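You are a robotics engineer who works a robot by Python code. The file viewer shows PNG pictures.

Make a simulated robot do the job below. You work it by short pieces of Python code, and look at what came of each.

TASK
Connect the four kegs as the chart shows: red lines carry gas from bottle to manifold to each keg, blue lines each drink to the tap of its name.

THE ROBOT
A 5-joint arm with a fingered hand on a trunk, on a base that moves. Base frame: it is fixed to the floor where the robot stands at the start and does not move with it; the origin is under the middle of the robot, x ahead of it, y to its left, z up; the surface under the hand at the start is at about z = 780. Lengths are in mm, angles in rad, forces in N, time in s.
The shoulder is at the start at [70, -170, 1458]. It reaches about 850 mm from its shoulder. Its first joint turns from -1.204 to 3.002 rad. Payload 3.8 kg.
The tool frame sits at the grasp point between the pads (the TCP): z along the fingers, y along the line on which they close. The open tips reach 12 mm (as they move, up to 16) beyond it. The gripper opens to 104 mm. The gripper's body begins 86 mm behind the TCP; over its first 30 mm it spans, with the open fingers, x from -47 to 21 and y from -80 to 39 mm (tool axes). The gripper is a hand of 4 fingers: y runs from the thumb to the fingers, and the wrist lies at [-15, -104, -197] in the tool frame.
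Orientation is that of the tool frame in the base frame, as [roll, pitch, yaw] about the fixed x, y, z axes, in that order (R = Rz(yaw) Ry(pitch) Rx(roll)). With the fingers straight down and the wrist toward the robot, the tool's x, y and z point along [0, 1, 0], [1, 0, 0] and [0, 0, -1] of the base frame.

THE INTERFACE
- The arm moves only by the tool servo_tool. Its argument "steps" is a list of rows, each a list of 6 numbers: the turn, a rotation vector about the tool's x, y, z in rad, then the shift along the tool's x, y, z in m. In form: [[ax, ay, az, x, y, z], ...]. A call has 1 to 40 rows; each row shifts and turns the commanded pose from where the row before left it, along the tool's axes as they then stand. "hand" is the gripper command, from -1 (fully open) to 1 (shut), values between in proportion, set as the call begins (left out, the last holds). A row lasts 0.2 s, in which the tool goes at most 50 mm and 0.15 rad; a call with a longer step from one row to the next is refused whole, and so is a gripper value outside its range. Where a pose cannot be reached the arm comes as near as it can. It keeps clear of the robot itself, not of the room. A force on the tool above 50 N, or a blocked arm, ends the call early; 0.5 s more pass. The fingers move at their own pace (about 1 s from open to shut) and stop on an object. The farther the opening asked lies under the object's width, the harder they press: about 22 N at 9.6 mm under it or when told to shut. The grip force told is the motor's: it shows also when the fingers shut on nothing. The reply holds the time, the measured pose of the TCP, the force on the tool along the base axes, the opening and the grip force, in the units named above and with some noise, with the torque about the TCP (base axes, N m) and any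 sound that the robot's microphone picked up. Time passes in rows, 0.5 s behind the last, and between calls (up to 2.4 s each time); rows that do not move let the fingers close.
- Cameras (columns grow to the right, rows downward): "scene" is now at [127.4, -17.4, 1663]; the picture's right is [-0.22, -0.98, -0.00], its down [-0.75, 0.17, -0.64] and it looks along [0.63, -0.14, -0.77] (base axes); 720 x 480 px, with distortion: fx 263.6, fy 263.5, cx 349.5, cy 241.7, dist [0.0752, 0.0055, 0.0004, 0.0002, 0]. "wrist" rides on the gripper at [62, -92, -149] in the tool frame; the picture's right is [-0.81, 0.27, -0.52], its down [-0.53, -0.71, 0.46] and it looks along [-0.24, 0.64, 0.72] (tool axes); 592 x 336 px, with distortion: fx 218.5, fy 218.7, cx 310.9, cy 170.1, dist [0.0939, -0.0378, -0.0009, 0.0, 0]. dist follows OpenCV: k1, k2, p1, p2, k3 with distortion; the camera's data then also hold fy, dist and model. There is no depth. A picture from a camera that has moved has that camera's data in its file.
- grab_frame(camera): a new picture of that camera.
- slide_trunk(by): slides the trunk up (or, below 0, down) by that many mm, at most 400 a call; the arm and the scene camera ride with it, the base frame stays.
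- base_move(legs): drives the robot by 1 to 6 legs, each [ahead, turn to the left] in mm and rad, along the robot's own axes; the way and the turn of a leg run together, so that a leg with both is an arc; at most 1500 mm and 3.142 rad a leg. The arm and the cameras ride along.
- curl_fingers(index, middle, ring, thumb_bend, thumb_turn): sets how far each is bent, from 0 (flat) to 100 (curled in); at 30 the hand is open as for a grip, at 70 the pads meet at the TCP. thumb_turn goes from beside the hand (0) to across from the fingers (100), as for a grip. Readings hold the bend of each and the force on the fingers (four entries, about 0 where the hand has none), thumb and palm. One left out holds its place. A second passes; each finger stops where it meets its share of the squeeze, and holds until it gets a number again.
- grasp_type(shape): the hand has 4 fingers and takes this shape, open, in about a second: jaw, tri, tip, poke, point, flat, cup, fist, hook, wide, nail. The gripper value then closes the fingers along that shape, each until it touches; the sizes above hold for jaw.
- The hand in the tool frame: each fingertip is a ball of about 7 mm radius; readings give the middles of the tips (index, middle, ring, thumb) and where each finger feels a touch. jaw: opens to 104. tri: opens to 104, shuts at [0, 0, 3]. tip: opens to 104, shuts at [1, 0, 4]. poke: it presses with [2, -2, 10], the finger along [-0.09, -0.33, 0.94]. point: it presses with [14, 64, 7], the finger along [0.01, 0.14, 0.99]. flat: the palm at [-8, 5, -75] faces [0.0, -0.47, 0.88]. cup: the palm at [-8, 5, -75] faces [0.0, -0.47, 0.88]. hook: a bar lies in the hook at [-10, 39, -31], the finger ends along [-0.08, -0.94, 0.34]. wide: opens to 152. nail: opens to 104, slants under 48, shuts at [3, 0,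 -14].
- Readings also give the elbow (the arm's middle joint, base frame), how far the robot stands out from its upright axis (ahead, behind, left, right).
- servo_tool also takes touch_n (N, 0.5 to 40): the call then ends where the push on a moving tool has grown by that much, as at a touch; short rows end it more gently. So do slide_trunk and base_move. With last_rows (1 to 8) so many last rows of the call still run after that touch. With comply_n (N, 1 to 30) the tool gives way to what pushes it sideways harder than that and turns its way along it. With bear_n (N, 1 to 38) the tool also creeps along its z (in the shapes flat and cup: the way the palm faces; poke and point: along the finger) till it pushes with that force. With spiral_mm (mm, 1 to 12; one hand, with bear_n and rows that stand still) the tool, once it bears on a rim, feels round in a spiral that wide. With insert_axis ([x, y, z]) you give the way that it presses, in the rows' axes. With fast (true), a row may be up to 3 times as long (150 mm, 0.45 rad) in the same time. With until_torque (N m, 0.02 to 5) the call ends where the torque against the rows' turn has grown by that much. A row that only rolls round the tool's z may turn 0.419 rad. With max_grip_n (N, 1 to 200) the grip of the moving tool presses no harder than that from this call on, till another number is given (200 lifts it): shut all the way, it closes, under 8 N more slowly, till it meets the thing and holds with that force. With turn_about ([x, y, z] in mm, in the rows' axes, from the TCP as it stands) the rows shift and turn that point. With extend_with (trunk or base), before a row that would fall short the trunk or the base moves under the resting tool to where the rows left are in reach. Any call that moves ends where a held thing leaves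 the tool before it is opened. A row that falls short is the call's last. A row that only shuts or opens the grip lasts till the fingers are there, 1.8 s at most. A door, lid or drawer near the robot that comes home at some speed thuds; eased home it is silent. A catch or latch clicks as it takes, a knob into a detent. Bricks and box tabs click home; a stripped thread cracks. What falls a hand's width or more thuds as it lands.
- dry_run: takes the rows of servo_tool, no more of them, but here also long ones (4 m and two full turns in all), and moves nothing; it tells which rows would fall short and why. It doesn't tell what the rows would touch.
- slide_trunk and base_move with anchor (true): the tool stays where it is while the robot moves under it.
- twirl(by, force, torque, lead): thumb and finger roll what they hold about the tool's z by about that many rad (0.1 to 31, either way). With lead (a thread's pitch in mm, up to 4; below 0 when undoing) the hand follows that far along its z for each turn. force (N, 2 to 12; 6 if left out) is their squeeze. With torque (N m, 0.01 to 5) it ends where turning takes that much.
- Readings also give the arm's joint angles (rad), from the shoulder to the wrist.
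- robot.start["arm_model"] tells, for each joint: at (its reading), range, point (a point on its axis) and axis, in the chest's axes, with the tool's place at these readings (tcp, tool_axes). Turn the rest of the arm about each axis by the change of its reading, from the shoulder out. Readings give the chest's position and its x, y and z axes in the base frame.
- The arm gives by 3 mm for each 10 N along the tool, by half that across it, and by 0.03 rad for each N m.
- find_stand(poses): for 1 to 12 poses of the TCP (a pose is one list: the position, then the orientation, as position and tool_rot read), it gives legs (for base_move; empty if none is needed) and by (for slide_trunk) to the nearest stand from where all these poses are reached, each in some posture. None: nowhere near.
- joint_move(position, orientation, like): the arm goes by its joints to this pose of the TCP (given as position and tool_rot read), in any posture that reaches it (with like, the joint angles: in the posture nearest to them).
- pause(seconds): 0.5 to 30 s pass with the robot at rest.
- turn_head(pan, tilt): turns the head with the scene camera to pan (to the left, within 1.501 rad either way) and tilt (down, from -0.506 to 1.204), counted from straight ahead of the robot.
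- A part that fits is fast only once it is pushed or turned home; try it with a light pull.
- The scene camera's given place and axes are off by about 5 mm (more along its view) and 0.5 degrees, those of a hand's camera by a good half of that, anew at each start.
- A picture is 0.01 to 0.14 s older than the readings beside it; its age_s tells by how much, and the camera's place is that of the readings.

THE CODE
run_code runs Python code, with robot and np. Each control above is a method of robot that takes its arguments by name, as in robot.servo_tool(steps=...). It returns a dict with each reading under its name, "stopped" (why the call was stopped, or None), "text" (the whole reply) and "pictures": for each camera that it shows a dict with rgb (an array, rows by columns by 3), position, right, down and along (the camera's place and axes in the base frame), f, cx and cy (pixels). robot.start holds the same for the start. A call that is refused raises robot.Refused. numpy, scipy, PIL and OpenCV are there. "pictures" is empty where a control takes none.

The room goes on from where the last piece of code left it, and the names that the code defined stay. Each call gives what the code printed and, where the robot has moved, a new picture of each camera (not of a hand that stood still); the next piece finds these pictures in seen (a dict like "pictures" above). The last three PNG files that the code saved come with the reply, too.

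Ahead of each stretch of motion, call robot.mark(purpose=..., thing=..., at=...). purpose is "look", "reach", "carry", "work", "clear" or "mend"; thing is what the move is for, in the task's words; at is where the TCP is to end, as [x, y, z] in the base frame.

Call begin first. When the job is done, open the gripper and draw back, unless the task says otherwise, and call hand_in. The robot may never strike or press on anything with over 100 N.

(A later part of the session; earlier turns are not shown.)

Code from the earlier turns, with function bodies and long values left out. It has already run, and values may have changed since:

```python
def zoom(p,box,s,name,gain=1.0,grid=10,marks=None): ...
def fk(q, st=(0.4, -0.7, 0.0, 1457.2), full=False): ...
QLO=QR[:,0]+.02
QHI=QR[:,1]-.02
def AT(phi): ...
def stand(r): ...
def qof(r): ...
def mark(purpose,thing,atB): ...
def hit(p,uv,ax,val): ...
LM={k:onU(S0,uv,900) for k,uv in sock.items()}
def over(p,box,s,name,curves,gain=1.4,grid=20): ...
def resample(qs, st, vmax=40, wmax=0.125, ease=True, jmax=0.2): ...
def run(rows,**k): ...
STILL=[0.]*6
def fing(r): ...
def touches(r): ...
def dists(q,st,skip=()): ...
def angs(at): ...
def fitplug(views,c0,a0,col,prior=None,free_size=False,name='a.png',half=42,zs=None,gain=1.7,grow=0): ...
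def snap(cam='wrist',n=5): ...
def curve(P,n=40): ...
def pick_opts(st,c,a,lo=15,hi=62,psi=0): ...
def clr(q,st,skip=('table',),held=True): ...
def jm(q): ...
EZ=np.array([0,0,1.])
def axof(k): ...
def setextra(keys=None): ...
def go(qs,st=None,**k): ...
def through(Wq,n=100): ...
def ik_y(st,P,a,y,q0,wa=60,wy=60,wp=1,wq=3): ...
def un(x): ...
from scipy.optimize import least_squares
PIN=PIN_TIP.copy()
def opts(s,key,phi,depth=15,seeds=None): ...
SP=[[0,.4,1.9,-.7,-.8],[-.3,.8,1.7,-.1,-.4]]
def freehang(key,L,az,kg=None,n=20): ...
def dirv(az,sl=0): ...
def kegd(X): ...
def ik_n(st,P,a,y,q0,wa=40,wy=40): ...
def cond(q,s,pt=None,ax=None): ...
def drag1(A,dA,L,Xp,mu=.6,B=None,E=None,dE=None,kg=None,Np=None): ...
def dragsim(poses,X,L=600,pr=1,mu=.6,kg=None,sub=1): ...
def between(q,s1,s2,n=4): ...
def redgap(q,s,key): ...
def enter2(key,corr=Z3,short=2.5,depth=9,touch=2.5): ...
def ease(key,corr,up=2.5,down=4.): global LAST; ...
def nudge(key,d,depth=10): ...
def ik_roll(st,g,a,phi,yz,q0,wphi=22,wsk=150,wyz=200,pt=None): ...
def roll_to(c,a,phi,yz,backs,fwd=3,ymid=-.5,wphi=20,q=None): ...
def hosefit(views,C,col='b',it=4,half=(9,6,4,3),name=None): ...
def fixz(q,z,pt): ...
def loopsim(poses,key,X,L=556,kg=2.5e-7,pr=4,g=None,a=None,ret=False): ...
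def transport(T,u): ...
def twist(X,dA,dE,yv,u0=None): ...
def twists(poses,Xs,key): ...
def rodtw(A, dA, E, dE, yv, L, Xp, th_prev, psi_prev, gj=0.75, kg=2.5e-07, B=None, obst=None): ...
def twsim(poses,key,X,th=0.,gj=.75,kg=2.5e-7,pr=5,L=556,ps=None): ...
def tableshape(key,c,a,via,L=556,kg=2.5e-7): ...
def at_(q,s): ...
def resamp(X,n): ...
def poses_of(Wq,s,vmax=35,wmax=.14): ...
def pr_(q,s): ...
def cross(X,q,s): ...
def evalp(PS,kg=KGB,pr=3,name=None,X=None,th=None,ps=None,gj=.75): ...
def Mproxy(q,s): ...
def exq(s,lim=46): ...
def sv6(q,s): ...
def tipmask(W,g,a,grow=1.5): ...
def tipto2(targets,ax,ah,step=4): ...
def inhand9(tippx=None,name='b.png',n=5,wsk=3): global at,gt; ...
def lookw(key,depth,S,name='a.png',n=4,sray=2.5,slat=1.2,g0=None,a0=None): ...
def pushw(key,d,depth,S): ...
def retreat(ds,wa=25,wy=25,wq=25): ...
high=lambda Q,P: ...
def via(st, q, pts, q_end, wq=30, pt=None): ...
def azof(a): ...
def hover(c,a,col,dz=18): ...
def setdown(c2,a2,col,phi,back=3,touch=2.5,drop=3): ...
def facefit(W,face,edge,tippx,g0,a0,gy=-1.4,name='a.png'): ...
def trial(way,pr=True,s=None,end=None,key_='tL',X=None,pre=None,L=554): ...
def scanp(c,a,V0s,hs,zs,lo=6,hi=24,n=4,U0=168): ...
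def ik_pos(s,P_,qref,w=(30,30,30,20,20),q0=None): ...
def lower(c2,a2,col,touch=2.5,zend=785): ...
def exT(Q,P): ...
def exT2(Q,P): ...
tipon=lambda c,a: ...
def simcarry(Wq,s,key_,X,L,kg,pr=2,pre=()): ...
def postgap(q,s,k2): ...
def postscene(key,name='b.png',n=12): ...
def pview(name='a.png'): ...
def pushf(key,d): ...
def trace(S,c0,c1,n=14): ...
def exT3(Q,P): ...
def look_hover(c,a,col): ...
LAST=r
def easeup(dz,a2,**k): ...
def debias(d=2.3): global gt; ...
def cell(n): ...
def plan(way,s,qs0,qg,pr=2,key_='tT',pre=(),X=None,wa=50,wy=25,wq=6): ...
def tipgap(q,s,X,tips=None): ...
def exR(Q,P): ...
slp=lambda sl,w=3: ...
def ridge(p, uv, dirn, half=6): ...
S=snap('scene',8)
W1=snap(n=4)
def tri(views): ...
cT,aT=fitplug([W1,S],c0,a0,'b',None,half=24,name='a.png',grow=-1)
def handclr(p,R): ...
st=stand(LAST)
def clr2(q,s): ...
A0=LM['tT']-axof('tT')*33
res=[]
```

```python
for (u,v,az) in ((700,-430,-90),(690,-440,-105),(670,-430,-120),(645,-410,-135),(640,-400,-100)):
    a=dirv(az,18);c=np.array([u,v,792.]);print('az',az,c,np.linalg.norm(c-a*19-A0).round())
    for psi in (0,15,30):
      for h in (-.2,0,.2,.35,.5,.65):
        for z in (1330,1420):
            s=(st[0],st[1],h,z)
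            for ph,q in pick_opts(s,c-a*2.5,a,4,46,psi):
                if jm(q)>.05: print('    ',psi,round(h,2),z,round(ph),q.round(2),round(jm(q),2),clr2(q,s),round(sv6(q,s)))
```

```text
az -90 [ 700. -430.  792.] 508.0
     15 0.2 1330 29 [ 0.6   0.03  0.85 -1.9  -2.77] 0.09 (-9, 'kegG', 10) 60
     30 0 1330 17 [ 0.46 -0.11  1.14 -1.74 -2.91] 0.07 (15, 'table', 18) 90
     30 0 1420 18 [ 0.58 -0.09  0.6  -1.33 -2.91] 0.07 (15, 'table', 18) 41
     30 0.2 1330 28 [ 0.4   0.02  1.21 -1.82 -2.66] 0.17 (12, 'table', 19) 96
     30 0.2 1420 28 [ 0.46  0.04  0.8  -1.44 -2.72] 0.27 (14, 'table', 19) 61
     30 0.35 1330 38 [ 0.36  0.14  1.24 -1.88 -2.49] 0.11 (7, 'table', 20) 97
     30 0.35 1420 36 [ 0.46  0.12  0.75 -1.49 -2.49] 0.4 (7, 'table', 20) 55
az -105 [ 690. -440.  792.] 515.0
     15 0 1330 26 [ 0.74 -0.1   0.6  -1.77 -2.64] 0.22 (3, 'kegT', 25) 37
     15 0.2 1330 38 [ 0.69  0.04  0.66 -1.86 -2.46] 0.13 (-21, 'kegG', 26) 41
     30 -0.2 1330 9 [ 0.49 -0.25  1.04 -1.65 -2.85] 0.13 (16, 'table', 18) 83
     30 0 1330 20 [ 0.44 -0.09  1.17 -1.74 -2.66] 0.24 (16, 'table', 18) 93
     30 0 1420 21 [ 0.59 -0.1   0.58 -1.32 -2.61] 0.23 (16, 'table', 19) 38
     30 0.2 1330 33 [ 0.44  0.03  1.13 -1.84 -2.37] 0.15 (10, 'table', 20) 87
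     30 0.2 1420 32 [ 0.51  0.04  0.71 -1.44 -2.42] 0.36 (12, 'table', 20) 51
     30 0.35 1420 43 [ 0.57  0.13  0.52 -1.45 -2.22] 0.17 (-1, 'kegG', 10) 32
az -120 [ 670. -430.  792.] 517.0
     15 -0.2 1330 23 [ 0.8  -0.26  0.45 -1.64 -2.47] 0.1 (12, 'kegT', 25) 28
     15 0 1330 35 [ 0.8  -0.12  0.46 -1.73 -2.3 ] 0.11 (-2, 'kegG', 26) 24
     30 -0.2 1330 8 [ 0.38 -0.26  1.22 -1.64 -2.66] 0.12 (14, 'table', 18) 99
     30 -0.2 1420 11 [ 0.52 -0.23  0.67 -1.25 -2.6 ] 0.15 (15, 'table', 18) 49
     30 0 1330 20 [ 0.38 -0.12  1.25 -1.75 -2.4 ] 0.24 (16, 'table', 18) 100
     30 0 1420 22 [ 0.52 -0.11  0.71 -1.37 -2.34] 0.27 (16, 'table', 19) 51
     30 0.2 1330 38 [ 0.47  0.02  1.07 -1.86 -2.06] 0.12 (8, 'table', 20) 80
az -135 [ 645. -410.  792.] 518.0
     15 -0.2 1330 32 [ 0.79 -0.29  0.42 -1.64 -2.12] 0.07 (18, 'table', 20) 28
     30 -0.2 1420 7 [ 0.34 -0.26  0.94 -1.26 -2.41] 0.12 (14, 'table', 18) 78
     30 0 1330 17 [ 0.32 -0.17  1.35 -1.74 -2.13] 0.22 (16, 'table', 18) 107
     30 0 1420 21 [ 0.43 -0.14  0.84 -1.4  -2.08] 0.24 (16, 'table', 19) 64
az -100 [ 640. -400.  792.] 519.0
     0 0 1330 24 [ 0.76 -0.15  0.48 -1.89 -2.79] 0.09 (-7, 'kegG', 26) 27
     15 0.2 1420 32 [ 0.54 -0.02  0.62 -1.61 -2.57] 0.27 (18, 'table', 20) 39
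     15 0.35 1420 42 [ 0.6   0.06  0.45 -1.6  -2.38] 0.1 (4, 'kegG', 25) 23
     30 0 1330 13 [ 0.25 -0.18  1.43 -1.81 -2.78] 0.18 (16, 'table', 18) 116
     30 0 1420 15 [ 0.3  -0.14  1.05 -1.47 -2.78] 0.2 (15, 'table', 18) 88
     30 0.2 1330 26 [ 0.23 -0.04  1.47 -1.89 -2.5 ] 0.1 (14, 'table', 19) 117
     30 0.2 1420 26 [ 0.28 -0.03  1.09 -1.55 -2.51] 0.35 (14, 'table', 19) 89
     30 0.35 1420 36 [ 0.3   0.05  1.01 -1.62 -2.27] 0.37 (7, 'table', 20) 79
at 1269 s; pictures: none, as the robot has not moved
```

```python
gt,at=PIN+AT(30)*3,AT(30)
seeds=SP+[[-.43,1.03,1.43,.46,-.44],[-.6,1.8,1.6,.4,.2],[-.7,2.1,1.6,.5,.4]]
for ph in (24,33):
  for h in (0,.1,.2,.3,.4):
    for z in (1080,1140,1200,1260,1320):
        s=(st[0],st[1],h,z)
        for q in opts(s,'kTo',ph,seeds=seeds):
            if jm(q)>.08 and redgap(q,s,'kTo')[0]>8: print(ph,round(h,2),z,q.round(2),round(jm(q),2),clr(q,s)[:2],redgap(q,s,'kTo')[0],fk(q,s)[1][:,1].round(2),round(cond(q,s)),round(sv6(q,s)))
print('pick')
for psi in (38,44):
  for h in (-.1,0,.05,.1,.15):
    for z in (1250,1300,1350):
        s=(st[0],st[1],h,z)
        for ph,q in pick_opts(s,cT-aT*4,aT,4,44,psi):
            print(psi,round(h,2),z,round(ph),q.round(2),round(jm(q),2),clr2(q,s),round(sv6(q,s)))
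```

```text
24 0.3 1080 [-0.22  1.83  1.62  0.73  0.29] 0.72 (27, 'kegT') 28.8 [-0.4   0.92 -0.  ] 67 119
24 0.3 1140 [-0.3   1.73  1.69  0.56  0.19] 0.8 (26, 'kegT') 26.4 [-0.32  0.95  0.  ] 53 109
24 0.4 1080 [-0.26  1.8   1.32  1.21  0.18] 0.75 (30, 'kegT') 36.1 [-0.65  0.76  0.  ] 93 148
24 0.4 1140 [-0.35  1.73  1.36  1.11  0.08] 0.79 (30, 'kegT') 35.1 [-0.62  0.79  0.  ] 92 143
24 0.4 1200 [-0.42  1.64  1.43  0.93 -0.  ] 0.72 (29, 'kegT') 32.6 [-0.53  0.85  0.  ] 86 132
24 0.4 1260 [-0.46  1.51  1.55  0.65 -0.07] 0.67 (27, 'kegT') 28.0 [-0.37  0.93  0.  ] 67 112
24 0.4 1320 [-0.42  1.25  1.77  0.05 -0.16] 0.71 (19, 'kegT') 11.6 [0.03 1.   0.  ] 18 92
33 0.3 1080 [-0.26  1.95  1.6   0.74  0.46] 0.6 (29, 'kegT') 24.2 [-0.35  0.93  0.  ] 68 119
33 0.3 1140 [-0.34  1.87  1.68  0.56  0.38] 0.68 (27, 'kegT') 21.4 [-0.28  0.96  0.  ] 53 109
33 0.4 1080 [-0.32  1.9   1.29  1.22  0.29] 0.64 (32, 'kegT') 30.9 [-0.63  0.77  0.  ] 91 144
33 0.4 1140 [-0.4   1.84  1.35  1.11  0.2 ] 0.71 (31, 'kegT') 30.2 [-0.61  0.8   0.  ] 89 141
33 0.4 1200 [-0.47  1.75  1.43  0.93  0.14] 0.66 (31, 'kegT') 28.0 [-0.52  0.85  0.  ] 83 131
33 0.4 1260 [-0.51  1.63  1.56  0.62  0.11] 0.62 (28, 'kegT') 23.8 [-0.34  0.94  0.  ] 60 111
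pick
38 0.05 1350 32 [ 0.6  -0.08  0.84 -1.52 -2.9 ] 0.08 (8, 'kegT', 23) 64
38 0.1 1250 34 [ 0.56 -0.03  1.28 -1.91 -2.88] 0.08 (8, 'kegT', 23) 101
38 0.1 1300 34 [ 0.54 -0.03  1.12 -1.74 -2.89] 0.1 (8, 'kegT', 23) 89
38 0.1 1350 35 [ 0.56 -0.03  0.91 -1.55 -2.89] 0.1 (8, 'kegT', 23) 71
38 0.15 1250 37 [ 0.54 -0.    1.29 -1.93 -2.81] 0.06 (5, 'kegG', 11) 102
38 0.15 1300 37 [ 0.53 -0.    1.14 -1.77 -2.81] 0.17 (5, 'kegG', 11) 91
38 0.15 1350 37 [ 0.55 -0.    0.93 -1.58 -2.81] 0.17 (5, 'kegG', 11) 73
44 0.05 1250 32 [ 0.52 -0.09  1.33 -1.84 -2.86] 0.12 (13, 'table', 18) 107
44 0.05 1300 33 [ 0.5  -0.09  1.18 -1.67 -2.86] 0.12 (13, 'table', 18) 97
44 0.05 1350 33 [ 0.52 -0.08  0.98 -1.48 -2.87] 0.12 (13, 'table', 18) 80
44 0.1 1250 35 [ 0.49 -0.03  1.38 -1.86 -2.84] 0.13 (10, 'kegT', 22) 111
44 0.1 1300 35 [ 0.48 -0.03  1.23 -1.69 -2.84] 0.14 (10, 'kegT', 22) 101
44 0.1 1350 35 [ 0.49 -0.03  1.04 -1.51 -2.84] 0.14 (9, 'kegT', 22) 86
44 0.15 1250 38 [ 0.48  0.    1.39 -1.88 -2.76] 0.11 (13, 'table', 19) 111
44 0.15 1300 38 [ 0.47  0.    1.24 -1.71 -2.76] 0.22 (13, 'table', 19) 102
44 0.15 1350 38 [ 0.48  0.    1.05 -1.53 -2.76] 0.22 (13, 'table', 19) 87
at 1269 s; pictures: none, as the robot has not moved
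```

```python
hw=[(325,251.3),(329,247.8),(333,244.5),(337,241)]
hw=np.array([ridge(W1,uv,(.65,.76),4) for uv in hw]);hs=np.array([ridge(S,uv,(-.3,1),3) for uv in ((409,329),(405,328),(401,326),(397,324.7),(393,323.5),(389,322),(385,319.5))]);print(hw.round(1),hs.round(1))
hsd=curve(np.c_[hs,np.zeros(len(hs))],60)[:,:2];HPt=[]
for uv in hw:
    b_=min(((np.abs(tri([(S,h_),(W1,uv)])[1]).sum(),tri([(S,h_),(W1,uv)])[0].round(1).tolist()) for h_ in hsd));print(b_);HPt.append(b_[1])
H=np.array([751.5,-386,814.5]);dH=dirv(-82,27)
setextra(['R5','R2','R1','R3','B4','B3','R4'])
def hosepick(s,q0,H=H,dH=dH,m=14):
    def f(q):
        p,R=fk(q,s);D=dists(q,s,());d=np.min([np.delete(v,[25,26,27]) for v in D.values()],0)
        return np.r_[p+R@PIN-H,60*(R[:,1]@dH),np.maximum(0,m-d)*.8,2*(q-q0)]
    o=least_squares(f,np.clip(q0,QLO+.1,QHI-.1),bounds=(QLO+.08,QHI-.08));return o.x,o.cost
for z in (1250,1330,1400,1484):
    s=(st[0],st[1],st[2],z)
    for seed in ([-.8,1.,1.4,0,-1.4],[-.4,.4,1.4,-.8,-2.],[-1,1.6,1.6,.2,-.9]):
        q,c_=hosepick(s,np.array(seed));p,R=fk(q,s);print(z,q.round(2),round(c_,1),(p+R@PIN-H).round(1),angs(R.T@dH),R[:,1].round(2),R[:,2].round(2),clr2(q,s),round(sv6(q,s)))
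```

```text
[[324.5 250.7]
 [328.6 247.3]
 [332.4 243.8]
 [336.4 240.3]] [[409.  329. ]
 [405.1 327.6]
 [401.  326.1]
 [396.9 325.2]
 [392.8 324.2]
 [388.9 322.4]
 [384.9 319.8]]
(np.float64(2.1), [760.2, -399.3, 801.1])
(np.float64(0.0), [755.6, -395.3, 807.7])
(np.float64(0.1), [755.8, -387.7, 810.1])
(np.float64(0.0), [756.1, -380.1, 812.8])
1250 [-0.78  1.    1.35  0.46 -2.27] 4908.7 [  0.1   0.  -44.6] phi -53.7 skew 25.8 [-0.02  0.02 -1.  ] [0.47 0.88 0.01] (-28, 'table', 14) 92
1250 [-0.69  0.88  1.23  0.57 -2.43] 5536.1 [ -0.4  -0.1 -52.6] phi -57.4 skew 23.2 [ 0.09  0.08 -0.99] [0.45 0.88 0.11] (-39, 'table', 14) 88
1250 [-0.93  1.28  1.33  0.86 -1.32] 94.8 [-5.9  3.3  2. ] phi -35.7 skew -1.9 [-0.7   0.28 -0.66] [ 0.51  0.83 -0.2 ] (2, 'kegT', 21) 127
1330 [-0.76  0.94  1.73 -0.31 -1.32] 21.4 [-0.3 -0.3  4.1] phi 4.0 skew -1.3 [-0.37  0.4  -0.84] [ 0.93  0.21 -0.31] (8, 'table', 18) 88
1330 [-0.58  0.69  1.26  0.18 -2.28] 4887.6 [  0.2   0.1 -47.3] phi -29.3 skew 23.5 [-0.08  0.05 -1.  ] [ 0.77  0.63 -0.03] (-28, 'table', 14) 76
1330 [-0.77  0.94  1.72 -0.29 -1.32] 22.9 [-0.3 -0.3  4.2] phi 3.2 skew -1.3 [-0.37  0.4  -0.84] [ 0.93  0.22 -0.3 ] (8, 'table', 18) 89
1400 [-0.37  0.56  1.55 -0.86 -1.44] 13.5 [-0.5  0.   2.9] phi 34.4 skew -0.3 [-0.24  0.42 -0.87] [ 0.86 -0.32 -0.39] (9, 'table', 18) 115
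1400 [-0.36  0.56  1.55 -0.87 -1.44] 11.9 [-0.6  0.   2.9] phi 34.7 skew -0.2 [-0.24  0.42 -0.87] [ 0.86 -0.32 -0.39] (9, 'table', 18) 115
1400 [-0.37  0.56  1.55 -0.86 -1.44] 17.0 [-0.5  0.   2.9] phi 34.3 skew -0.4 [-0.24  0.42 -0.87] [ 0.86 -0.32 -0.39] (9, 'table', 18) 115
1484 [-0.18  0.44  1.12 -0.65 -1.6 ] 7.8 [-0.5  0.   2. ] phi 36.3 skew 0.0 [-0.31  0.4  -0.86] [ 0.83 -0.32 -0.45] (11, 'table', 18) 108
1484 [-0.18  0.44  1.12 -0.66 -1.6 ] 5.9 [-0.6  0.   1.9] phi 36.6 skew 0.2 [-0.31  0.4  -0.86] [ 0.83 -0.33 -0.45] (11, 'table', 18) 108
1484 [-0.18  0.44  1.12 -0.65 -1.6 ] 12.2 [-0.5  0.   2. ] phi 36.2 skew -0.0 [-0.3   0.4  -0.86] [ 0.84 -0.32 -0.45] (11, 'table', 18) 108
at 1269 s; pictures: none, as the robot has not moved
```

```python
st=stand(LAST);q0=qof(LAST)
H=np.array([755.5,-376,815.]);dH=dirv(-90,23)
def hosepick(s,q0,H,dH,m=14,wsk=40):
    def f(q):
        p,R=fk(q,s);D=dists(q,s,());d=np.min([np.delete(v,[25,26,27]) for v in D.values()],0)
        return np.r_[3*(p+R@PIN-H),wsk*(R[:,1]@dH),np.maximum(0,m-d)*.8,2*(q-q0)]
    o=least_squares(f,np.clip(q0,QLO+.1,QHI-.1),bounds=(QLO+.08,QHI-.08));return o.x,o.cost
for wsk in (60,25):
    qH,c_=hosepick(st,np.array([-.25,.44,1.15,-.6,-1.55]),H,dH,m=16,wsk=wsk);p,R=fk(qH,st);print(qH.round(2),(p+R@PIN-H).round(1),angs(R.T@dH),R[:,1].round(2),R[:,2].round(2),clr2(qH,st),handclr(p,R))
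gt=PIN.copy();at=R.T@dH
qA=ik_y(st,H-R[:,2]*38+EZ*4,dH,R[:,1],qH,wa=30,wy=60,wq=8);print(qA.round(2),clr2(qA,st))
qM=ik_pos(st,np.array([660,-392,858.]),(q0+qA)/2)
qs=resample(through([q0,qM,qA]),st,vmax=30,wmax=.12,jmax=.16)
for q in qs: p_,R_=fk(q,st);print(q.round(2),p_.round(),R_[:,2].round(2),clr2(q,st),round(sv6(q,st)))
at=AT(32);Wq=[qH]
for P_,az,sl,y_ in (((715,-368,830),-105,25,(-.35,.5,-.8)),((650,-305,832),-140,30,(-.2,.7,-.65)),((615,-190,830),-175,30,(.15,.85,-.45)),((610,-80,826),162,28,(.4,.9,-.2)),((617,-17,817),146,26,(.56,.83,0))):
    Wq.append(ik_y(st,P_,dirv(az,sl),y_,Wq[-1],wa=60,wy=25,wq=4));p_,R_=fk(Wq[-1],st);print(Wq[-1].round(2),(p_+R_@gt).round(),angs(R_.T@dirv(az,sl)),R_[:,1].round(2),clr2(Wq[-1],st))
```

```text
[-0.18  0.43  1.11 -0.59 -1.68] [-0.2  0.   0.7] phi 23.1 skew 0.2 [-0.32  0.37 -0.87] [ 0.87 -0.25 -0.43] (9, 'table', 18) {'e': (9, 18), 'G': (3, 26), 'T': (30, 27)}
[-0.15  0.42  1.1  -0.66 -1.72] [-0.2  0.   0.7] phi 24.6 skew 2.8 [-0.35  0.32 -0.88] [ 0.86 -0.27 -0.44] (10, 'table', 18) {'e': (10, 18), 'G': (2, 26), 'T': (30, 27)}
[-0.27  0.42  1.33 -0.77 -1.69] (30, 'table', 18)
[-0.81  0.6   1.63 -0.19 -0.51] [ 597. -430.  864.] [ 0.61 -0.21 -0.77] (83, 'table', 18) 97
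[-0.79  0.59  1.63 -0.23 -0.58] [ 604. -425.  863.] [ 0.64 -0.22 -0.74] (80, 'table', 18) 98
[-0.74  0.56  1.62 -0.29 -0.72] [ 618. -417.  862.] [ 0.69 -0.23 -0.69] (74, 'table', 18) 99
[-0.69  0.54  1.61 -0.35 -0.87] [ 632. -408.  861.] [ 0.74 -0.24 -0.63] (69, 'table', 18) 101
[-0.63  0.52  1.59 -0.42 -1.01] [ 647. -398.  859.] [ 0.78 -0.24 -0.58] (64, 'table', 18) 103
[-0.57  0.5   1.56 -0.49 -1.15] [ 663. -387.  859.] [ 0.81 -0.23 -0.53] (60, 'table', 18) 106
[-0.5   0.48  1.53 -0.56 -1.29] [ 679. -379.  856.] [ 0.84 -0.23 -0.5 ] (54, 'table', 18) 109
[-0.43  0.46  1.47 -0.63 -1.43] [ 694. -373.  851.] [ 0.85 -0.23 -0.47] (46, 'table', 18) 112
[-0.35  0.44  1.4  -0.7  -1.56] [ 707. -369.  844.] [ 0.86 -0.24 -0.46] (38, 'table', 18) 116
[-0.29  0.43  1.35 -0.75 -1.65] [ 716. -366.  839.] [ 0.86 -0.24 -0.46] (33, 'table', 18) 119
[-0.27  0.42  1.33 -0.77 -1.69] [ 720. -365.  837.] [ 0.86 -0.24 -0.46] (30, 'table', 18) 121
[-0.15  0.39  1.25 -0.98 -1.4 ] [ 715. -368.  830.] phi 31.8 skew 0.3 [-0.28  0.47 -0.84] (28, 'table', 18)
[-0.06  0.27  1.31 -1.22 -0.92] [ 650. -305.  832.] phi 30.9 skew 1.0 [-0.03  0.67 -0.74] (37, 'table', 18)
[ 0.12  0.14  1.18 -1.26 -0.45] [ 615. -190.  830.] phi 29.1 skew -0.3 [ 0.29  0.74 -0.61] (44, 'table', 18)
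[ 0.23  0.04  1.05 -1.04 -0.17] [610. -80. 826.] phi 27.0 skew -2.1 [ 0.51  0.76 -0.4 ] (52, 'table', 18)
[ 0.24  0.    0.96 -0.7   0.  ] [617. -17. 817.] phi 26.9 skew -2.6 [ 0.65  0.75 -0.14] (53, 'table', 20)
at 1269 s; pictures: none, as the robot has not moved
```

```python
mark('mend','the dropped blue TONIC line: pinch it behind its plug',H)
r=go(qs,hand=.55)
W2=snap(n=4);P,R=W2['pose'];S2=snap('scene',4)
cc,aa=fitplug([W2,W1,S],cT,aT,'b',None,half=40,name='b.png',grow=-1);print(cc.round(1),azof(aa),np.degrees(np.arcsin(-aa[2])).round(1),fitplug.cost,LAST['fingertips'])
over(W2,(230,150,430,300),5,'a.png',[np.array([cc+aa*27,cc-aa*19,[755.8,-387.7,810.1],[756.1,-380.1,812.8],H,H-dH*30]),H[None]],1.8,10);None
```

```text
t=1271.9 stop=None P=[ 720.4 -366.5  834.2] F=[ 0.3 -0.9  0.1] T=[0.02 0.   0.  ] w=24.0 gf=0.1 q=[-0.269  0.417  1.321 -0.766 -1.696] st=[ 170.598 -300.21     0.858 1483.6  ]
    ["joints allow a turn about the tool's z of: [0.349, 0.0]"]
[ 758.1 -424.3  795.3] -82.5 26.1 11.136356760563963 [[-0.3, 18.2, 3.9], [-8.1, -4.2, -47.9], [-25.1, -7.3, -55.2], [0.4, -19.4, 3.7]]
at 1272 s; pictures: scene, wrist, b.png, a.png
```

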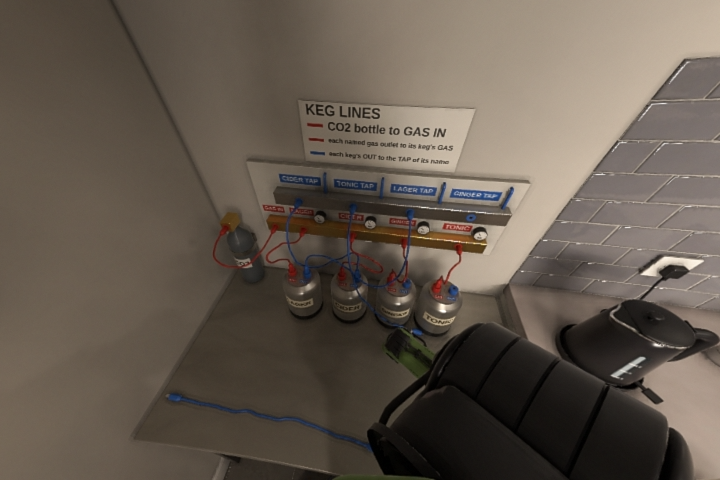

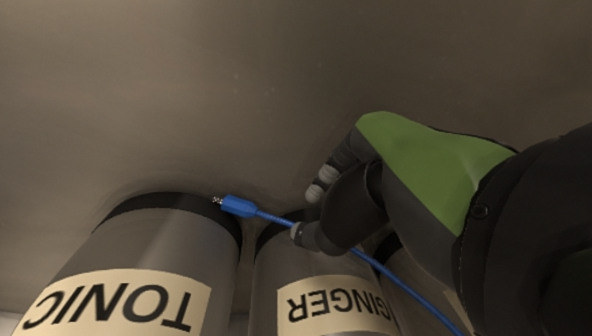

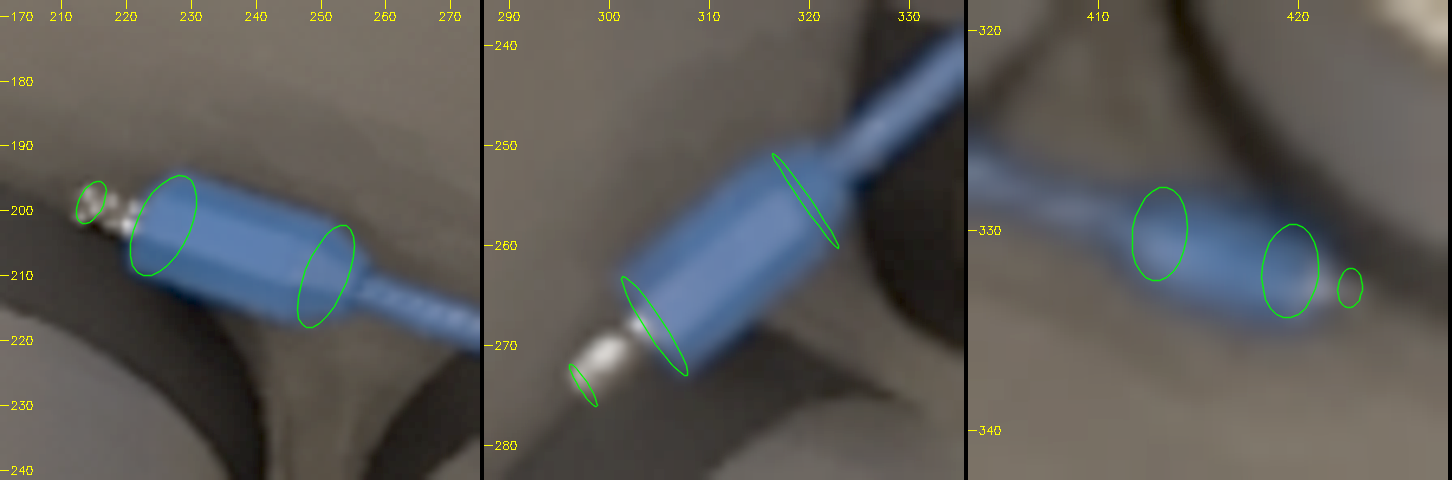

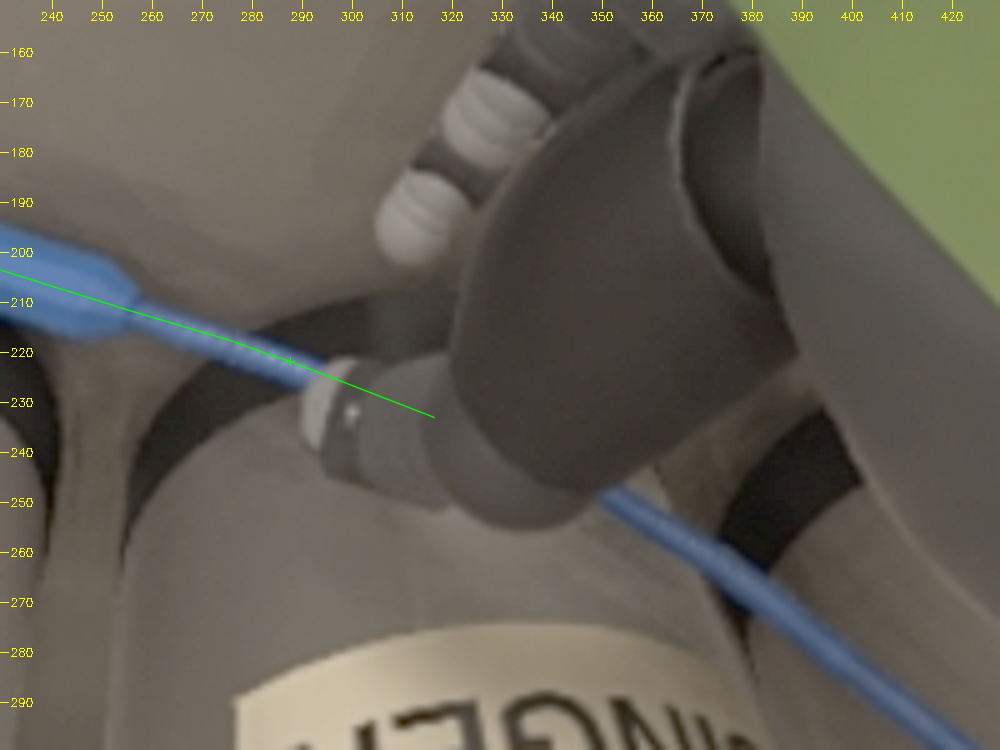

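```python
h2=np.array([ridge(W2,(u,212+(u-258)*.37),(-.35,.94),5) for u in (262,268,274,280,286)]);h2d=curve(np.c_[h2,np.zeros(len(h2))],80)[:,:2]
for uv in hw[1:]:
    print(min(((np.abs(tri([(W2,h_),(W1,uv)])[1]).sum().round(2),tri([(W2,h_),(W1,uv)])[0].round(1).tolist()) for h_ in h2d)))
print(hit(W2,h2[-1],0,755.5).round(1),hit(W2,h2[-1],0,757.5).round(1))
H=np.array([756.3,-378,814.8]);dH=dirv(-87,24)
st=stand(LAST);q0=qof(LAST);pm,Rm=W2['pose'];pf,Rf=fk(q0,st);off=(pf+Rf@PIN)-(pm+Rm@PIN);print(off.round(1))
qH,c_=hosepick(st,np.array([-.18,.43,1.11,-.6,-1.68]),H+off+Rm[:,2]*1.0,dH,m=15,wsk=50);p,R=fk(qH,st);print(qH.round(2),angs(R.T@dH),R[:,1].round(2),handclr(p-off,R))
qs=resample(through([q0,qH]),st,vmax=12,wmax=.06)
for q in qs: p_,R_=fk(q,st);print((R_.T@(H+off-p_)).round(1))
r=go(qs,touch_n=3);fing(r)
W3=snap(n=3);P,R=W3['pose'];print('line in tool',(R.T@(H-P)).round(1),touches(r))
over(W3,(240,160,360,250),8,'a.png',[np.array([H+dH*25,H,H-dH*30]),H[None]],1.8,10);None
```

```text
(np.float64(0.0), [759.0, -394.0, 805.8])
(np.float64(0.0), [759.6, -386.3, 808.0])
(np.float64(0.0), [759.3, -378.7, 811.0])
[ 755.5 -377.4  815.6] [ 757.5 -376.9  813.5]
[-1.   0.9  0.1]
[-0.18  0.43  1.11 -0.59 -1.68] phi 26.1 skew 0.3 [-0.32  0.37 -0.87] {'e': (8, 18), 'G': (3, 26), 'T': (27, 27)}
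[ 1.6  0.2 41.3]
[ 1.6 -0.  35.3]
[ 1.5 -0.2 24.5]
[ 1.1 -0.2 13.6]
[ 0.6 -0.2  6. ]
[ 0.4 -0.1  2.8]
t=1273.9 stop=None P=[ 754.3 -377.   815.1] F=[ 0.3 -0.1  0.2] T=[ 0.02  0.04 -0.03] w=24.0 gf=0.1 q=[-0.176  0.431  1.107 -0.602 -1.684] st=[ 170.697 -300.197    0.858 1483.6  ]
    ["joints allow a turn about the tool's z of: [0.349, 0.0]"]
   tips [[-0.3, 18.2, 3.9], [-8.1, -4.2, -47.9], [-25.1, -7.3, -55.2], [0.4, -19.4, 3.7]] forces [0.0, 0.1, 0.0, 0.0, 0.1, 0.1] bend [61.0, 93.0, 95.0, 61.0, 100.0]
line in tool [-0.4  0.7  1.1] []
at 1274 s; pictures: scene, wrist, a.png
```

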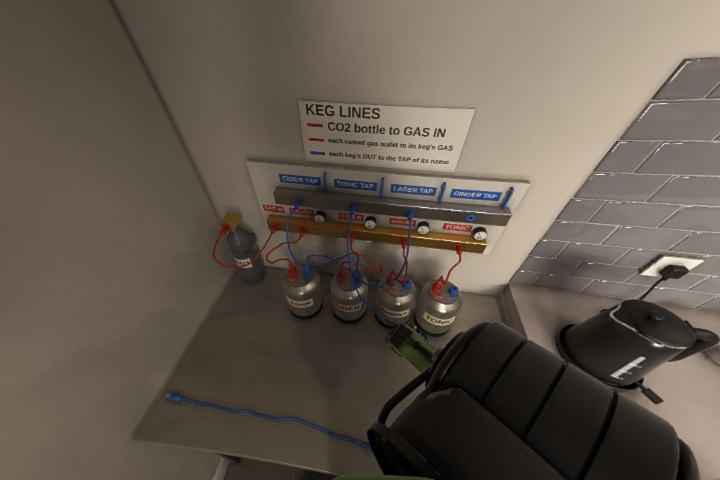

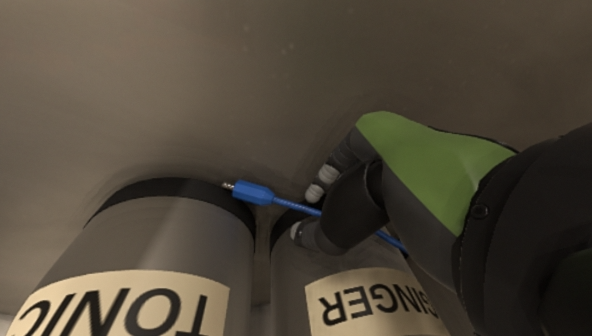

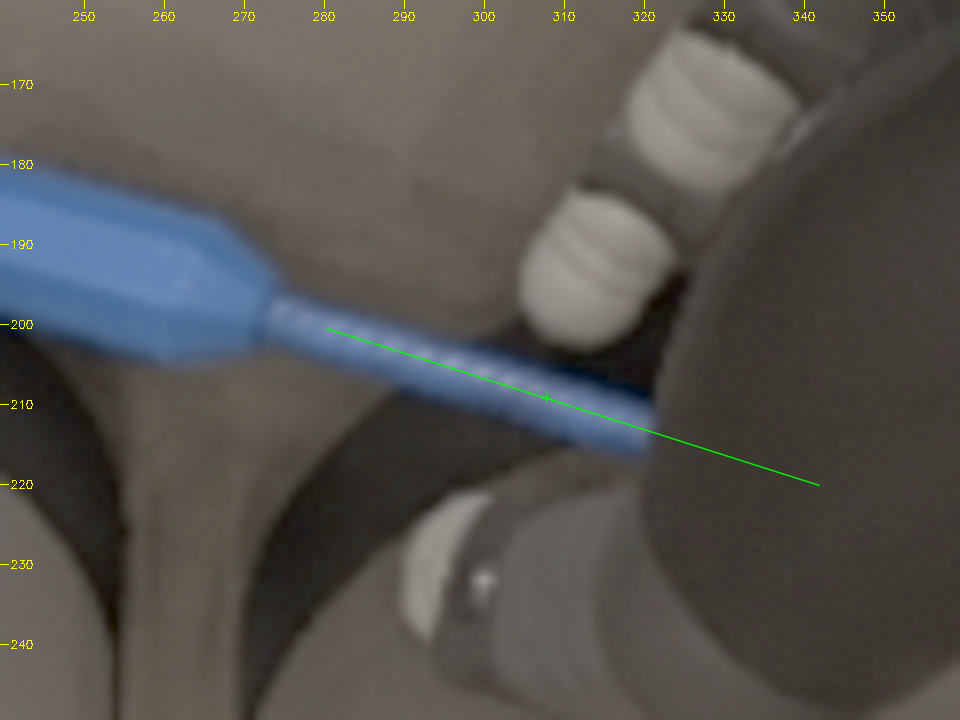

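```python
r=run([STILL]*5,hand=1);fing(r);print(touches(r))
W3=snap(n=3);P,R=W3['pose']
over(W3,(240,160,360,250),8,'a.png',[],1.8,10);None
```

```text
t=1276.2 stop=None P=[ 753.9 -376.6  815.1] F=[ 0.4 -0.2 -0.4] T=[0.03 0.01 0.01] w=0.0 gf=22.3 q=[-0.176  0.431  1.108 -0.602 -1.684] st=[ 170.611 -300.309    0.858 1483.6  ]
    ['mean force: [0.02, 0.12, -0.06]', "joints allow a turn about the tool's z of: [0.349, 0.0]"]
   tips [[1.5, 6.5, 5.0], [-8.2, -3.1, -53.0], [-24.9, -5.5, -60.7], [0.5, -8.0, 4.0]] forces [0.0, 0.0, 0.1, 0.1, 0.1, 0.1] bend [66.0, 97.0, 99.0, 70.0, 100.0]
[]
at 1276 s; pictures: scene, wrist, a.png
```

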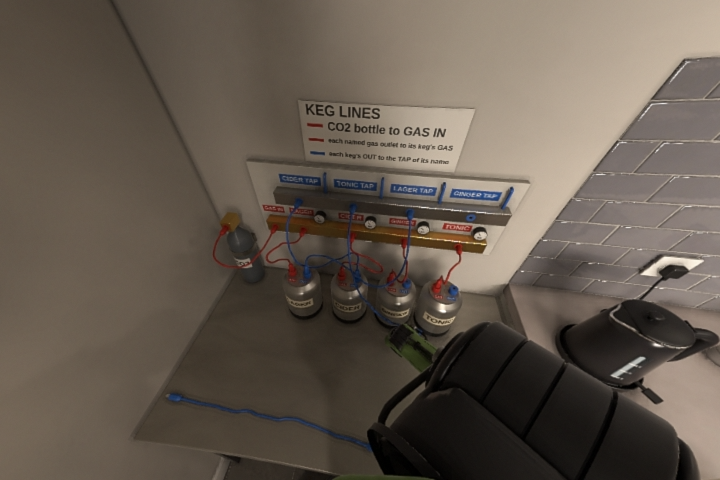

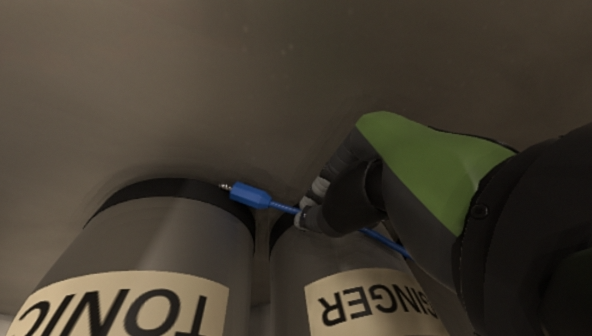

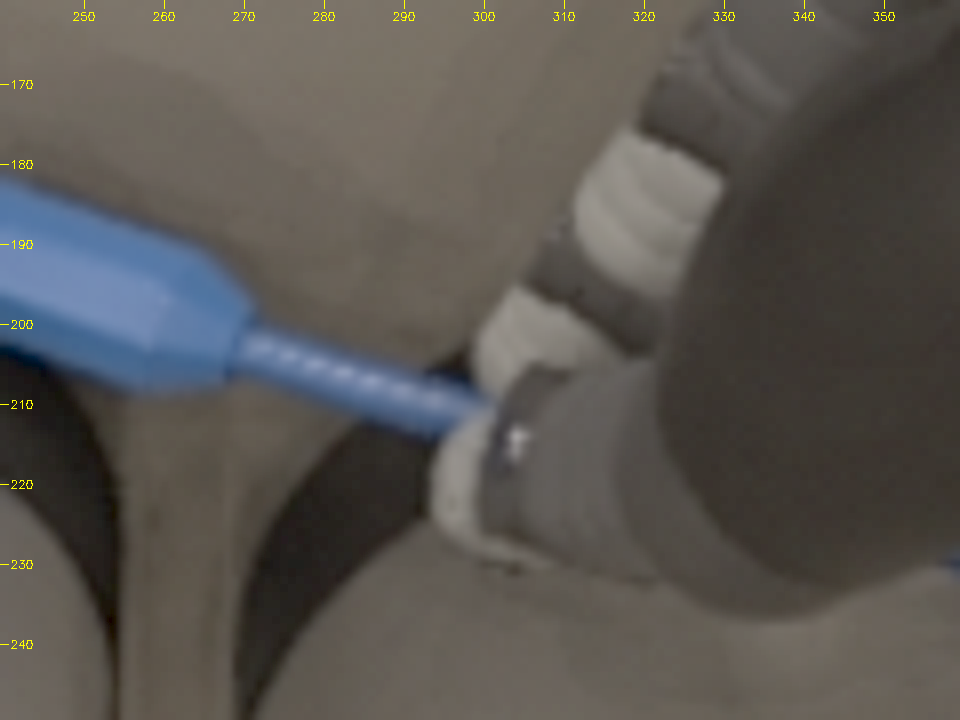

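```python
st=stand(LAST);q0=qof(LAST);gt=PIN.copy();at=AT(28);Wq=[q0]
for P_,az,sl,y_ in (((715,-368,830),-105,25,(-.35,.5,-.8)),((650,-305,832),-140,30,(-.2,.7,-.65)),((615,-190,830),-175,30,(.15,.85,-.45)),((611,-80,826),162,28,(.4,.9,-.2)),((616,-14,815),146,25,(.56,.83,0))):
    Wq.append(ik_y(st,P_,dirv(az,sl),y_,Wq[-1],wa=60,wy=25,wq=4))
qs=resample(through(Wq),st,vmax=25,wmax=.1);print(len(qs))
mark('mend','the dropped blue TONIC line: draw its plug out to the open bench',fk(Wq[-1],st)[0])
r=go(qs[:4]);fing(r)
W3=snap(n=3);over(W3,(240,160,360,250),8,'a.png',[],1.8,10);None
```

```text
24
t=1277.3 stop=None P=[ 720.5 -367.5  830.3] F=[-0.4  0.3  0.2] T=[0.   0.   0.03] w=0.0 gf=22.1 q=[-0.197  0.403  1.279 -0.876 -1.475] st=[ 170.412 -300.335    0.858 1483.6  ]
    ["joints allow a turn about the tool's z of: [0.0, -0.175]"]
   tips [[2.0, 7.0, 5.2], [-7.9, -2.2, -59.2], [-25.5, -4.2, -65.4], [0.5, -8.0, 4.0]] forces [0.1, 0.0, 0.0, 0.0, 0.0, 0.1] bend [66.0, 100.0, 100.0, 70.0, 100.0]
at 1277 s; pictures: scene, wrist, a.png
```

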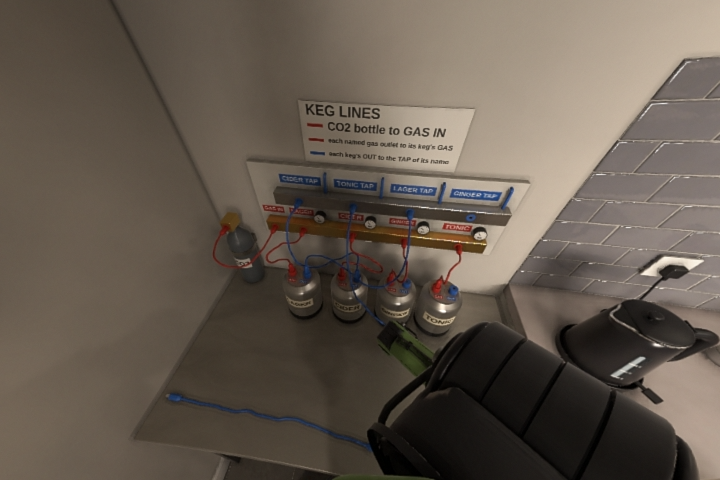

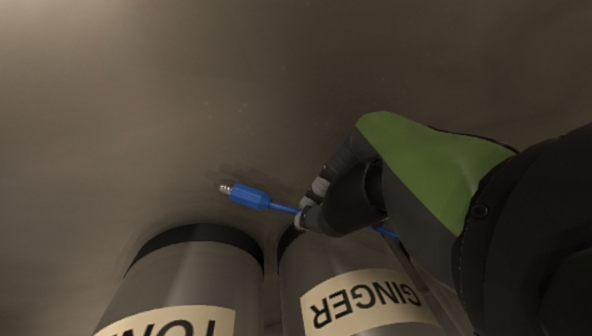

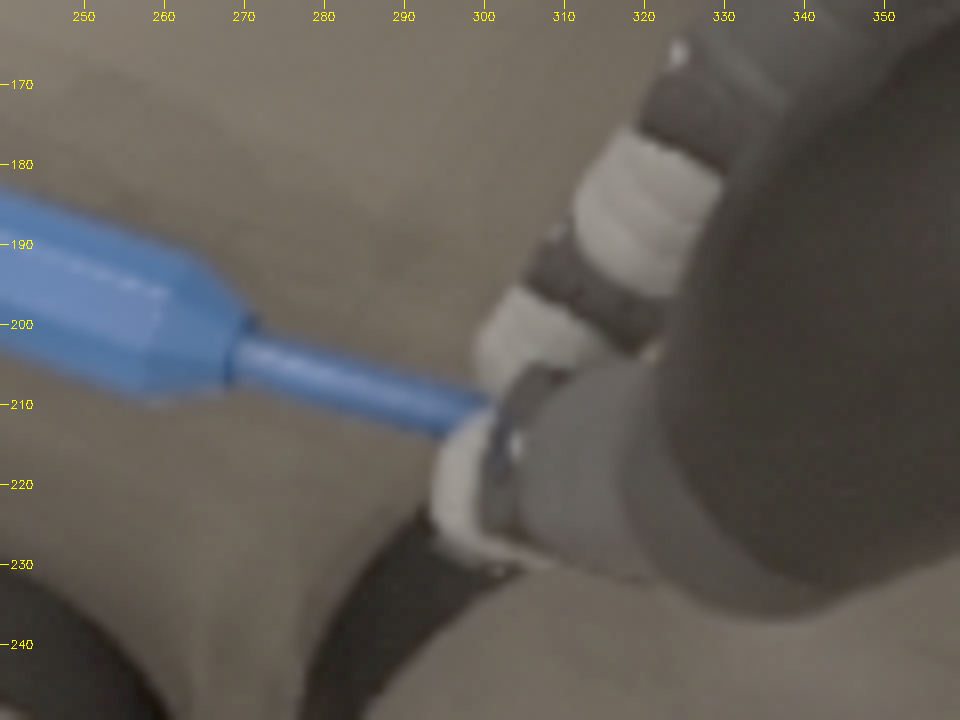

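```python
qs2=resample(through([qof(LAST)]+Wq[2:]),st,vmax=28,wmax=.11)
r=go(qs2);fing(r)
W3=snap(n=3);S=snap('scene',5);P,R=W3['pose']
a0=R@AT(26);c0=P+R@PIN+a0*48
cc,aa=fitplug([W3],c0,a0,'b',lambda c,a:list((c-a*48-(P+R@PIN))/1.5),half=36,name='a.png',grow=-1);print(cc.round(1),azof(aa),np.degrees(np.arcsin(-aa[2])).round(1),(cc+aa*27).round(1),fitplug.cost)
```

```text
t=1281.4 stop=None P=[619.4 -13.4 817.7] F=[0.1 0.  0. ] T=[ 0.   -0.02 -0.01] w=0.0 gf=22.1 q=[ 0.23  -0.005  0.949 -0.639 -0.042] st=[ 170.499 -300.223    0.858 1483.6  ]
    ["joints allow a turn about the tool's z of: [0.0, 0.0]"]
   tips [[2.0, 7.0, 5.2], [-7.9, -2.2, -59.2], [-25.5, -4.2, -65.4], [0.5, -8.0, 4.0]] forces [0.0, 0.0, 0.0, 0.1, 0.0, 0.0] bend [66.0, 100.0, 100.0, 70.0, 100.0]
[571.   -0.  803.2] 160.7 12.9 [546.1   8.7 797.2] 11.387705524941893
at 1281 s; pictures: scene, wrist, a.png
```

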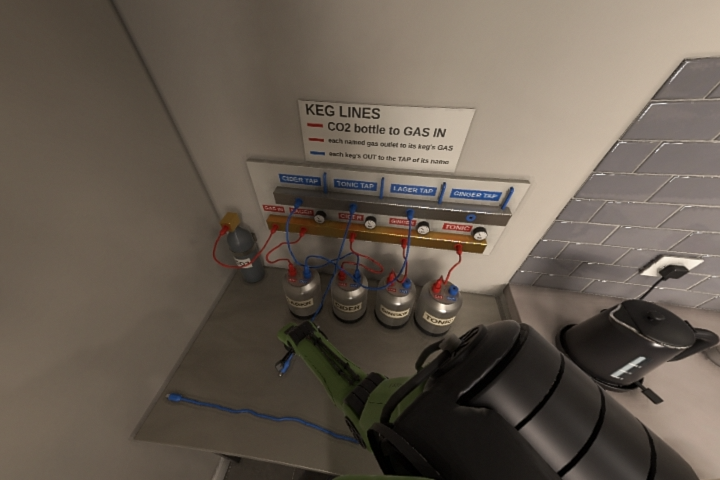

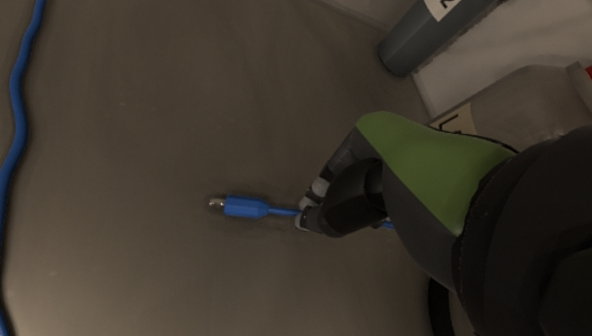

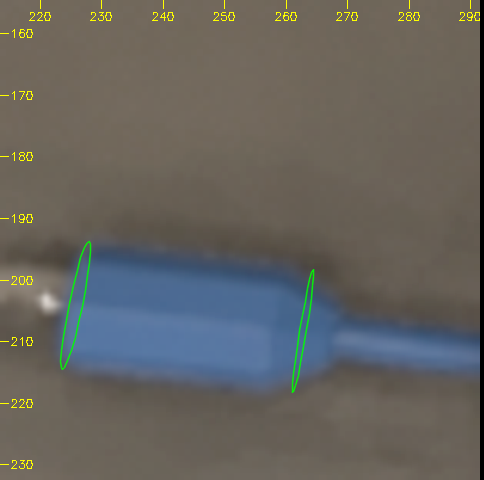

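```python
cc,aa=fitplug([W3,S],cc,aa,'b',None,half=30,name='a.png',grow=-1);print(cc.round(1),azof(aa),np.degrees(np.arcsin(-aa[2])).round(1),(cc+aa*27).round(1),fitplug.cost,angs(R.T@aa))
print(tri([(W3,(208.5,202)),(S,(277,374.5))]))
zoom(S,(262,340,310,384),16,'b.png',1.8,5);None
```

```text
[571.1   0.2 802.1] 160.5 11.8 [546.2   9.  796.6] 12.316854980760684 phi 13.6 skew -17.5
(array([543.152,   7.902, 814.871]), [[-2.5, -5.0], [1.3, -0.2]])
at 1281 s; pictures: a.png, b.png
```

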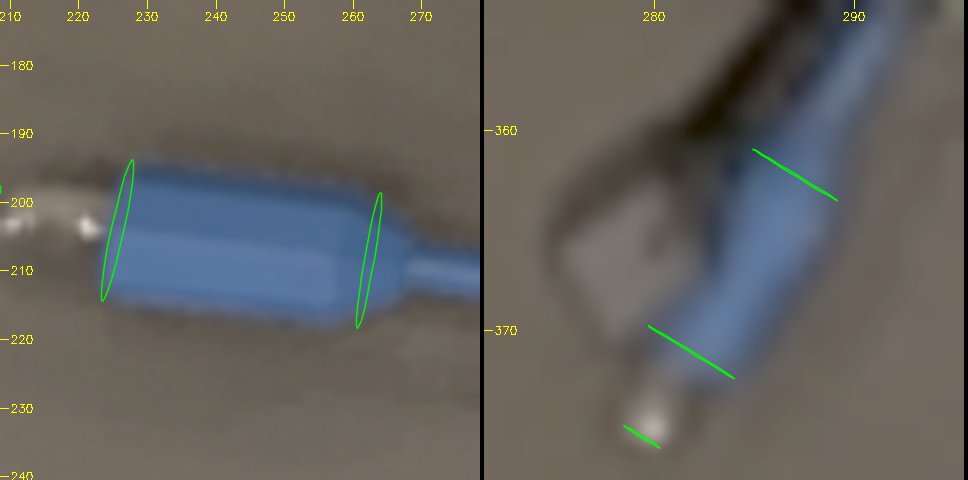

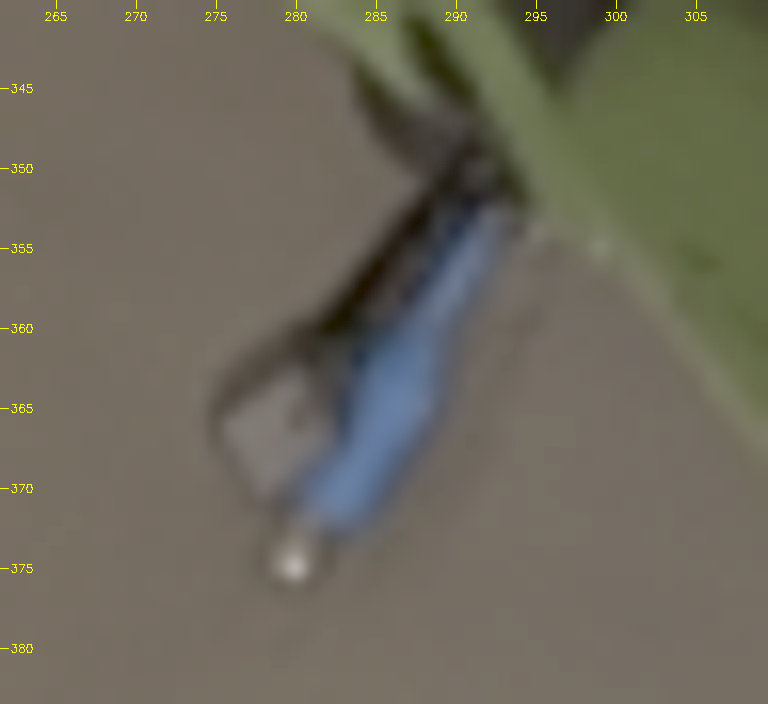

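```python
st=stand(LAST);q0=qof(LAST);p,R=fk(q0,st)
q1=ik_y(st,p+R@PIN+[3,24,-12.5],dirv(143,24),(.6,.8,0),q0,wa=60,wy=60,wq=4);print(q1.round(2),clr2(q1,st))
r=go(resample(through([q0,q1]),st,vmax=14,wmax=.06))
r=run([STILL]*3,hand=.42);fing(r)
W1=snap(n=3);S=snap('scene',5);P,R=W1['pose']
c0=cc+[3,24,-11]
cT,aT=fitplug([W1],c0,dirv(152,15),'b',slp(15,.1),half=40,name='a.png',grow=-1);print(cT.round(1),azof(aT),np.degrees(np.arcsin(-aT[2])).round(1),(cT+aT*27).round(1),fitplug.cost,angs(R.T@aT),(R.T@(cT-P)).round(1))
zoom(S,(258,335,306,384),16,'b.png',1.8,5);None
```

```text
[ 0.29 -0.02  0.78 -0.43 -0.04] (40, 'table', 20)
t=1282.4 stop=None P=[619.   10.7 805.7] F=[0.8 0.1 0.4] T=[-0.02 -0.03 -0.02] w=0.0 gf=21.9 q=[ 0.286 -0.024  0.782 -0.435 -0.038] st=[ 170.524 -300.421    0.858 1483.6  ]
    ["joints allow a turn about the tool's z of: [0.0, 0.0]"]
t=1283.8 stop=None P=[618.5  10.7 805.3] F=[ 0.1  0.6 -1. ] T=[ 0.03 -0.03 -0.01] w=32.3 gf=0.0 q=[ 0.286 -0.024  0.782 -0.435 -0.038] st=[ 170.486 -300.123    0.858 1483.6  ]
    ['mean force: [-0.08, -0.15, 0.3]', "joints allow a turn about the tool's z of: [0.0, 0.0]"]
   tips [[-0.6, 21.9, 4.5], [-7.9, -3.9, -48.7], [-25.0, -7.0, -54.2], [0.4, -23.7, 2.9]] forces [0.1, 0.1, 0.0, 0.0, 0.1, 0.1] bend [58.0, 93.0, 95.0, 57.0, 100.0]
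[580.3  26.4 797.4] 127.5 33.3 [566.5  44.3 782.6] 8.446262085333863 phi 34.0 skew 11.9 [ 41.2 -13.3   8.3]
at 1284 s; pictures: scene, wrist, a.png, b.png
```

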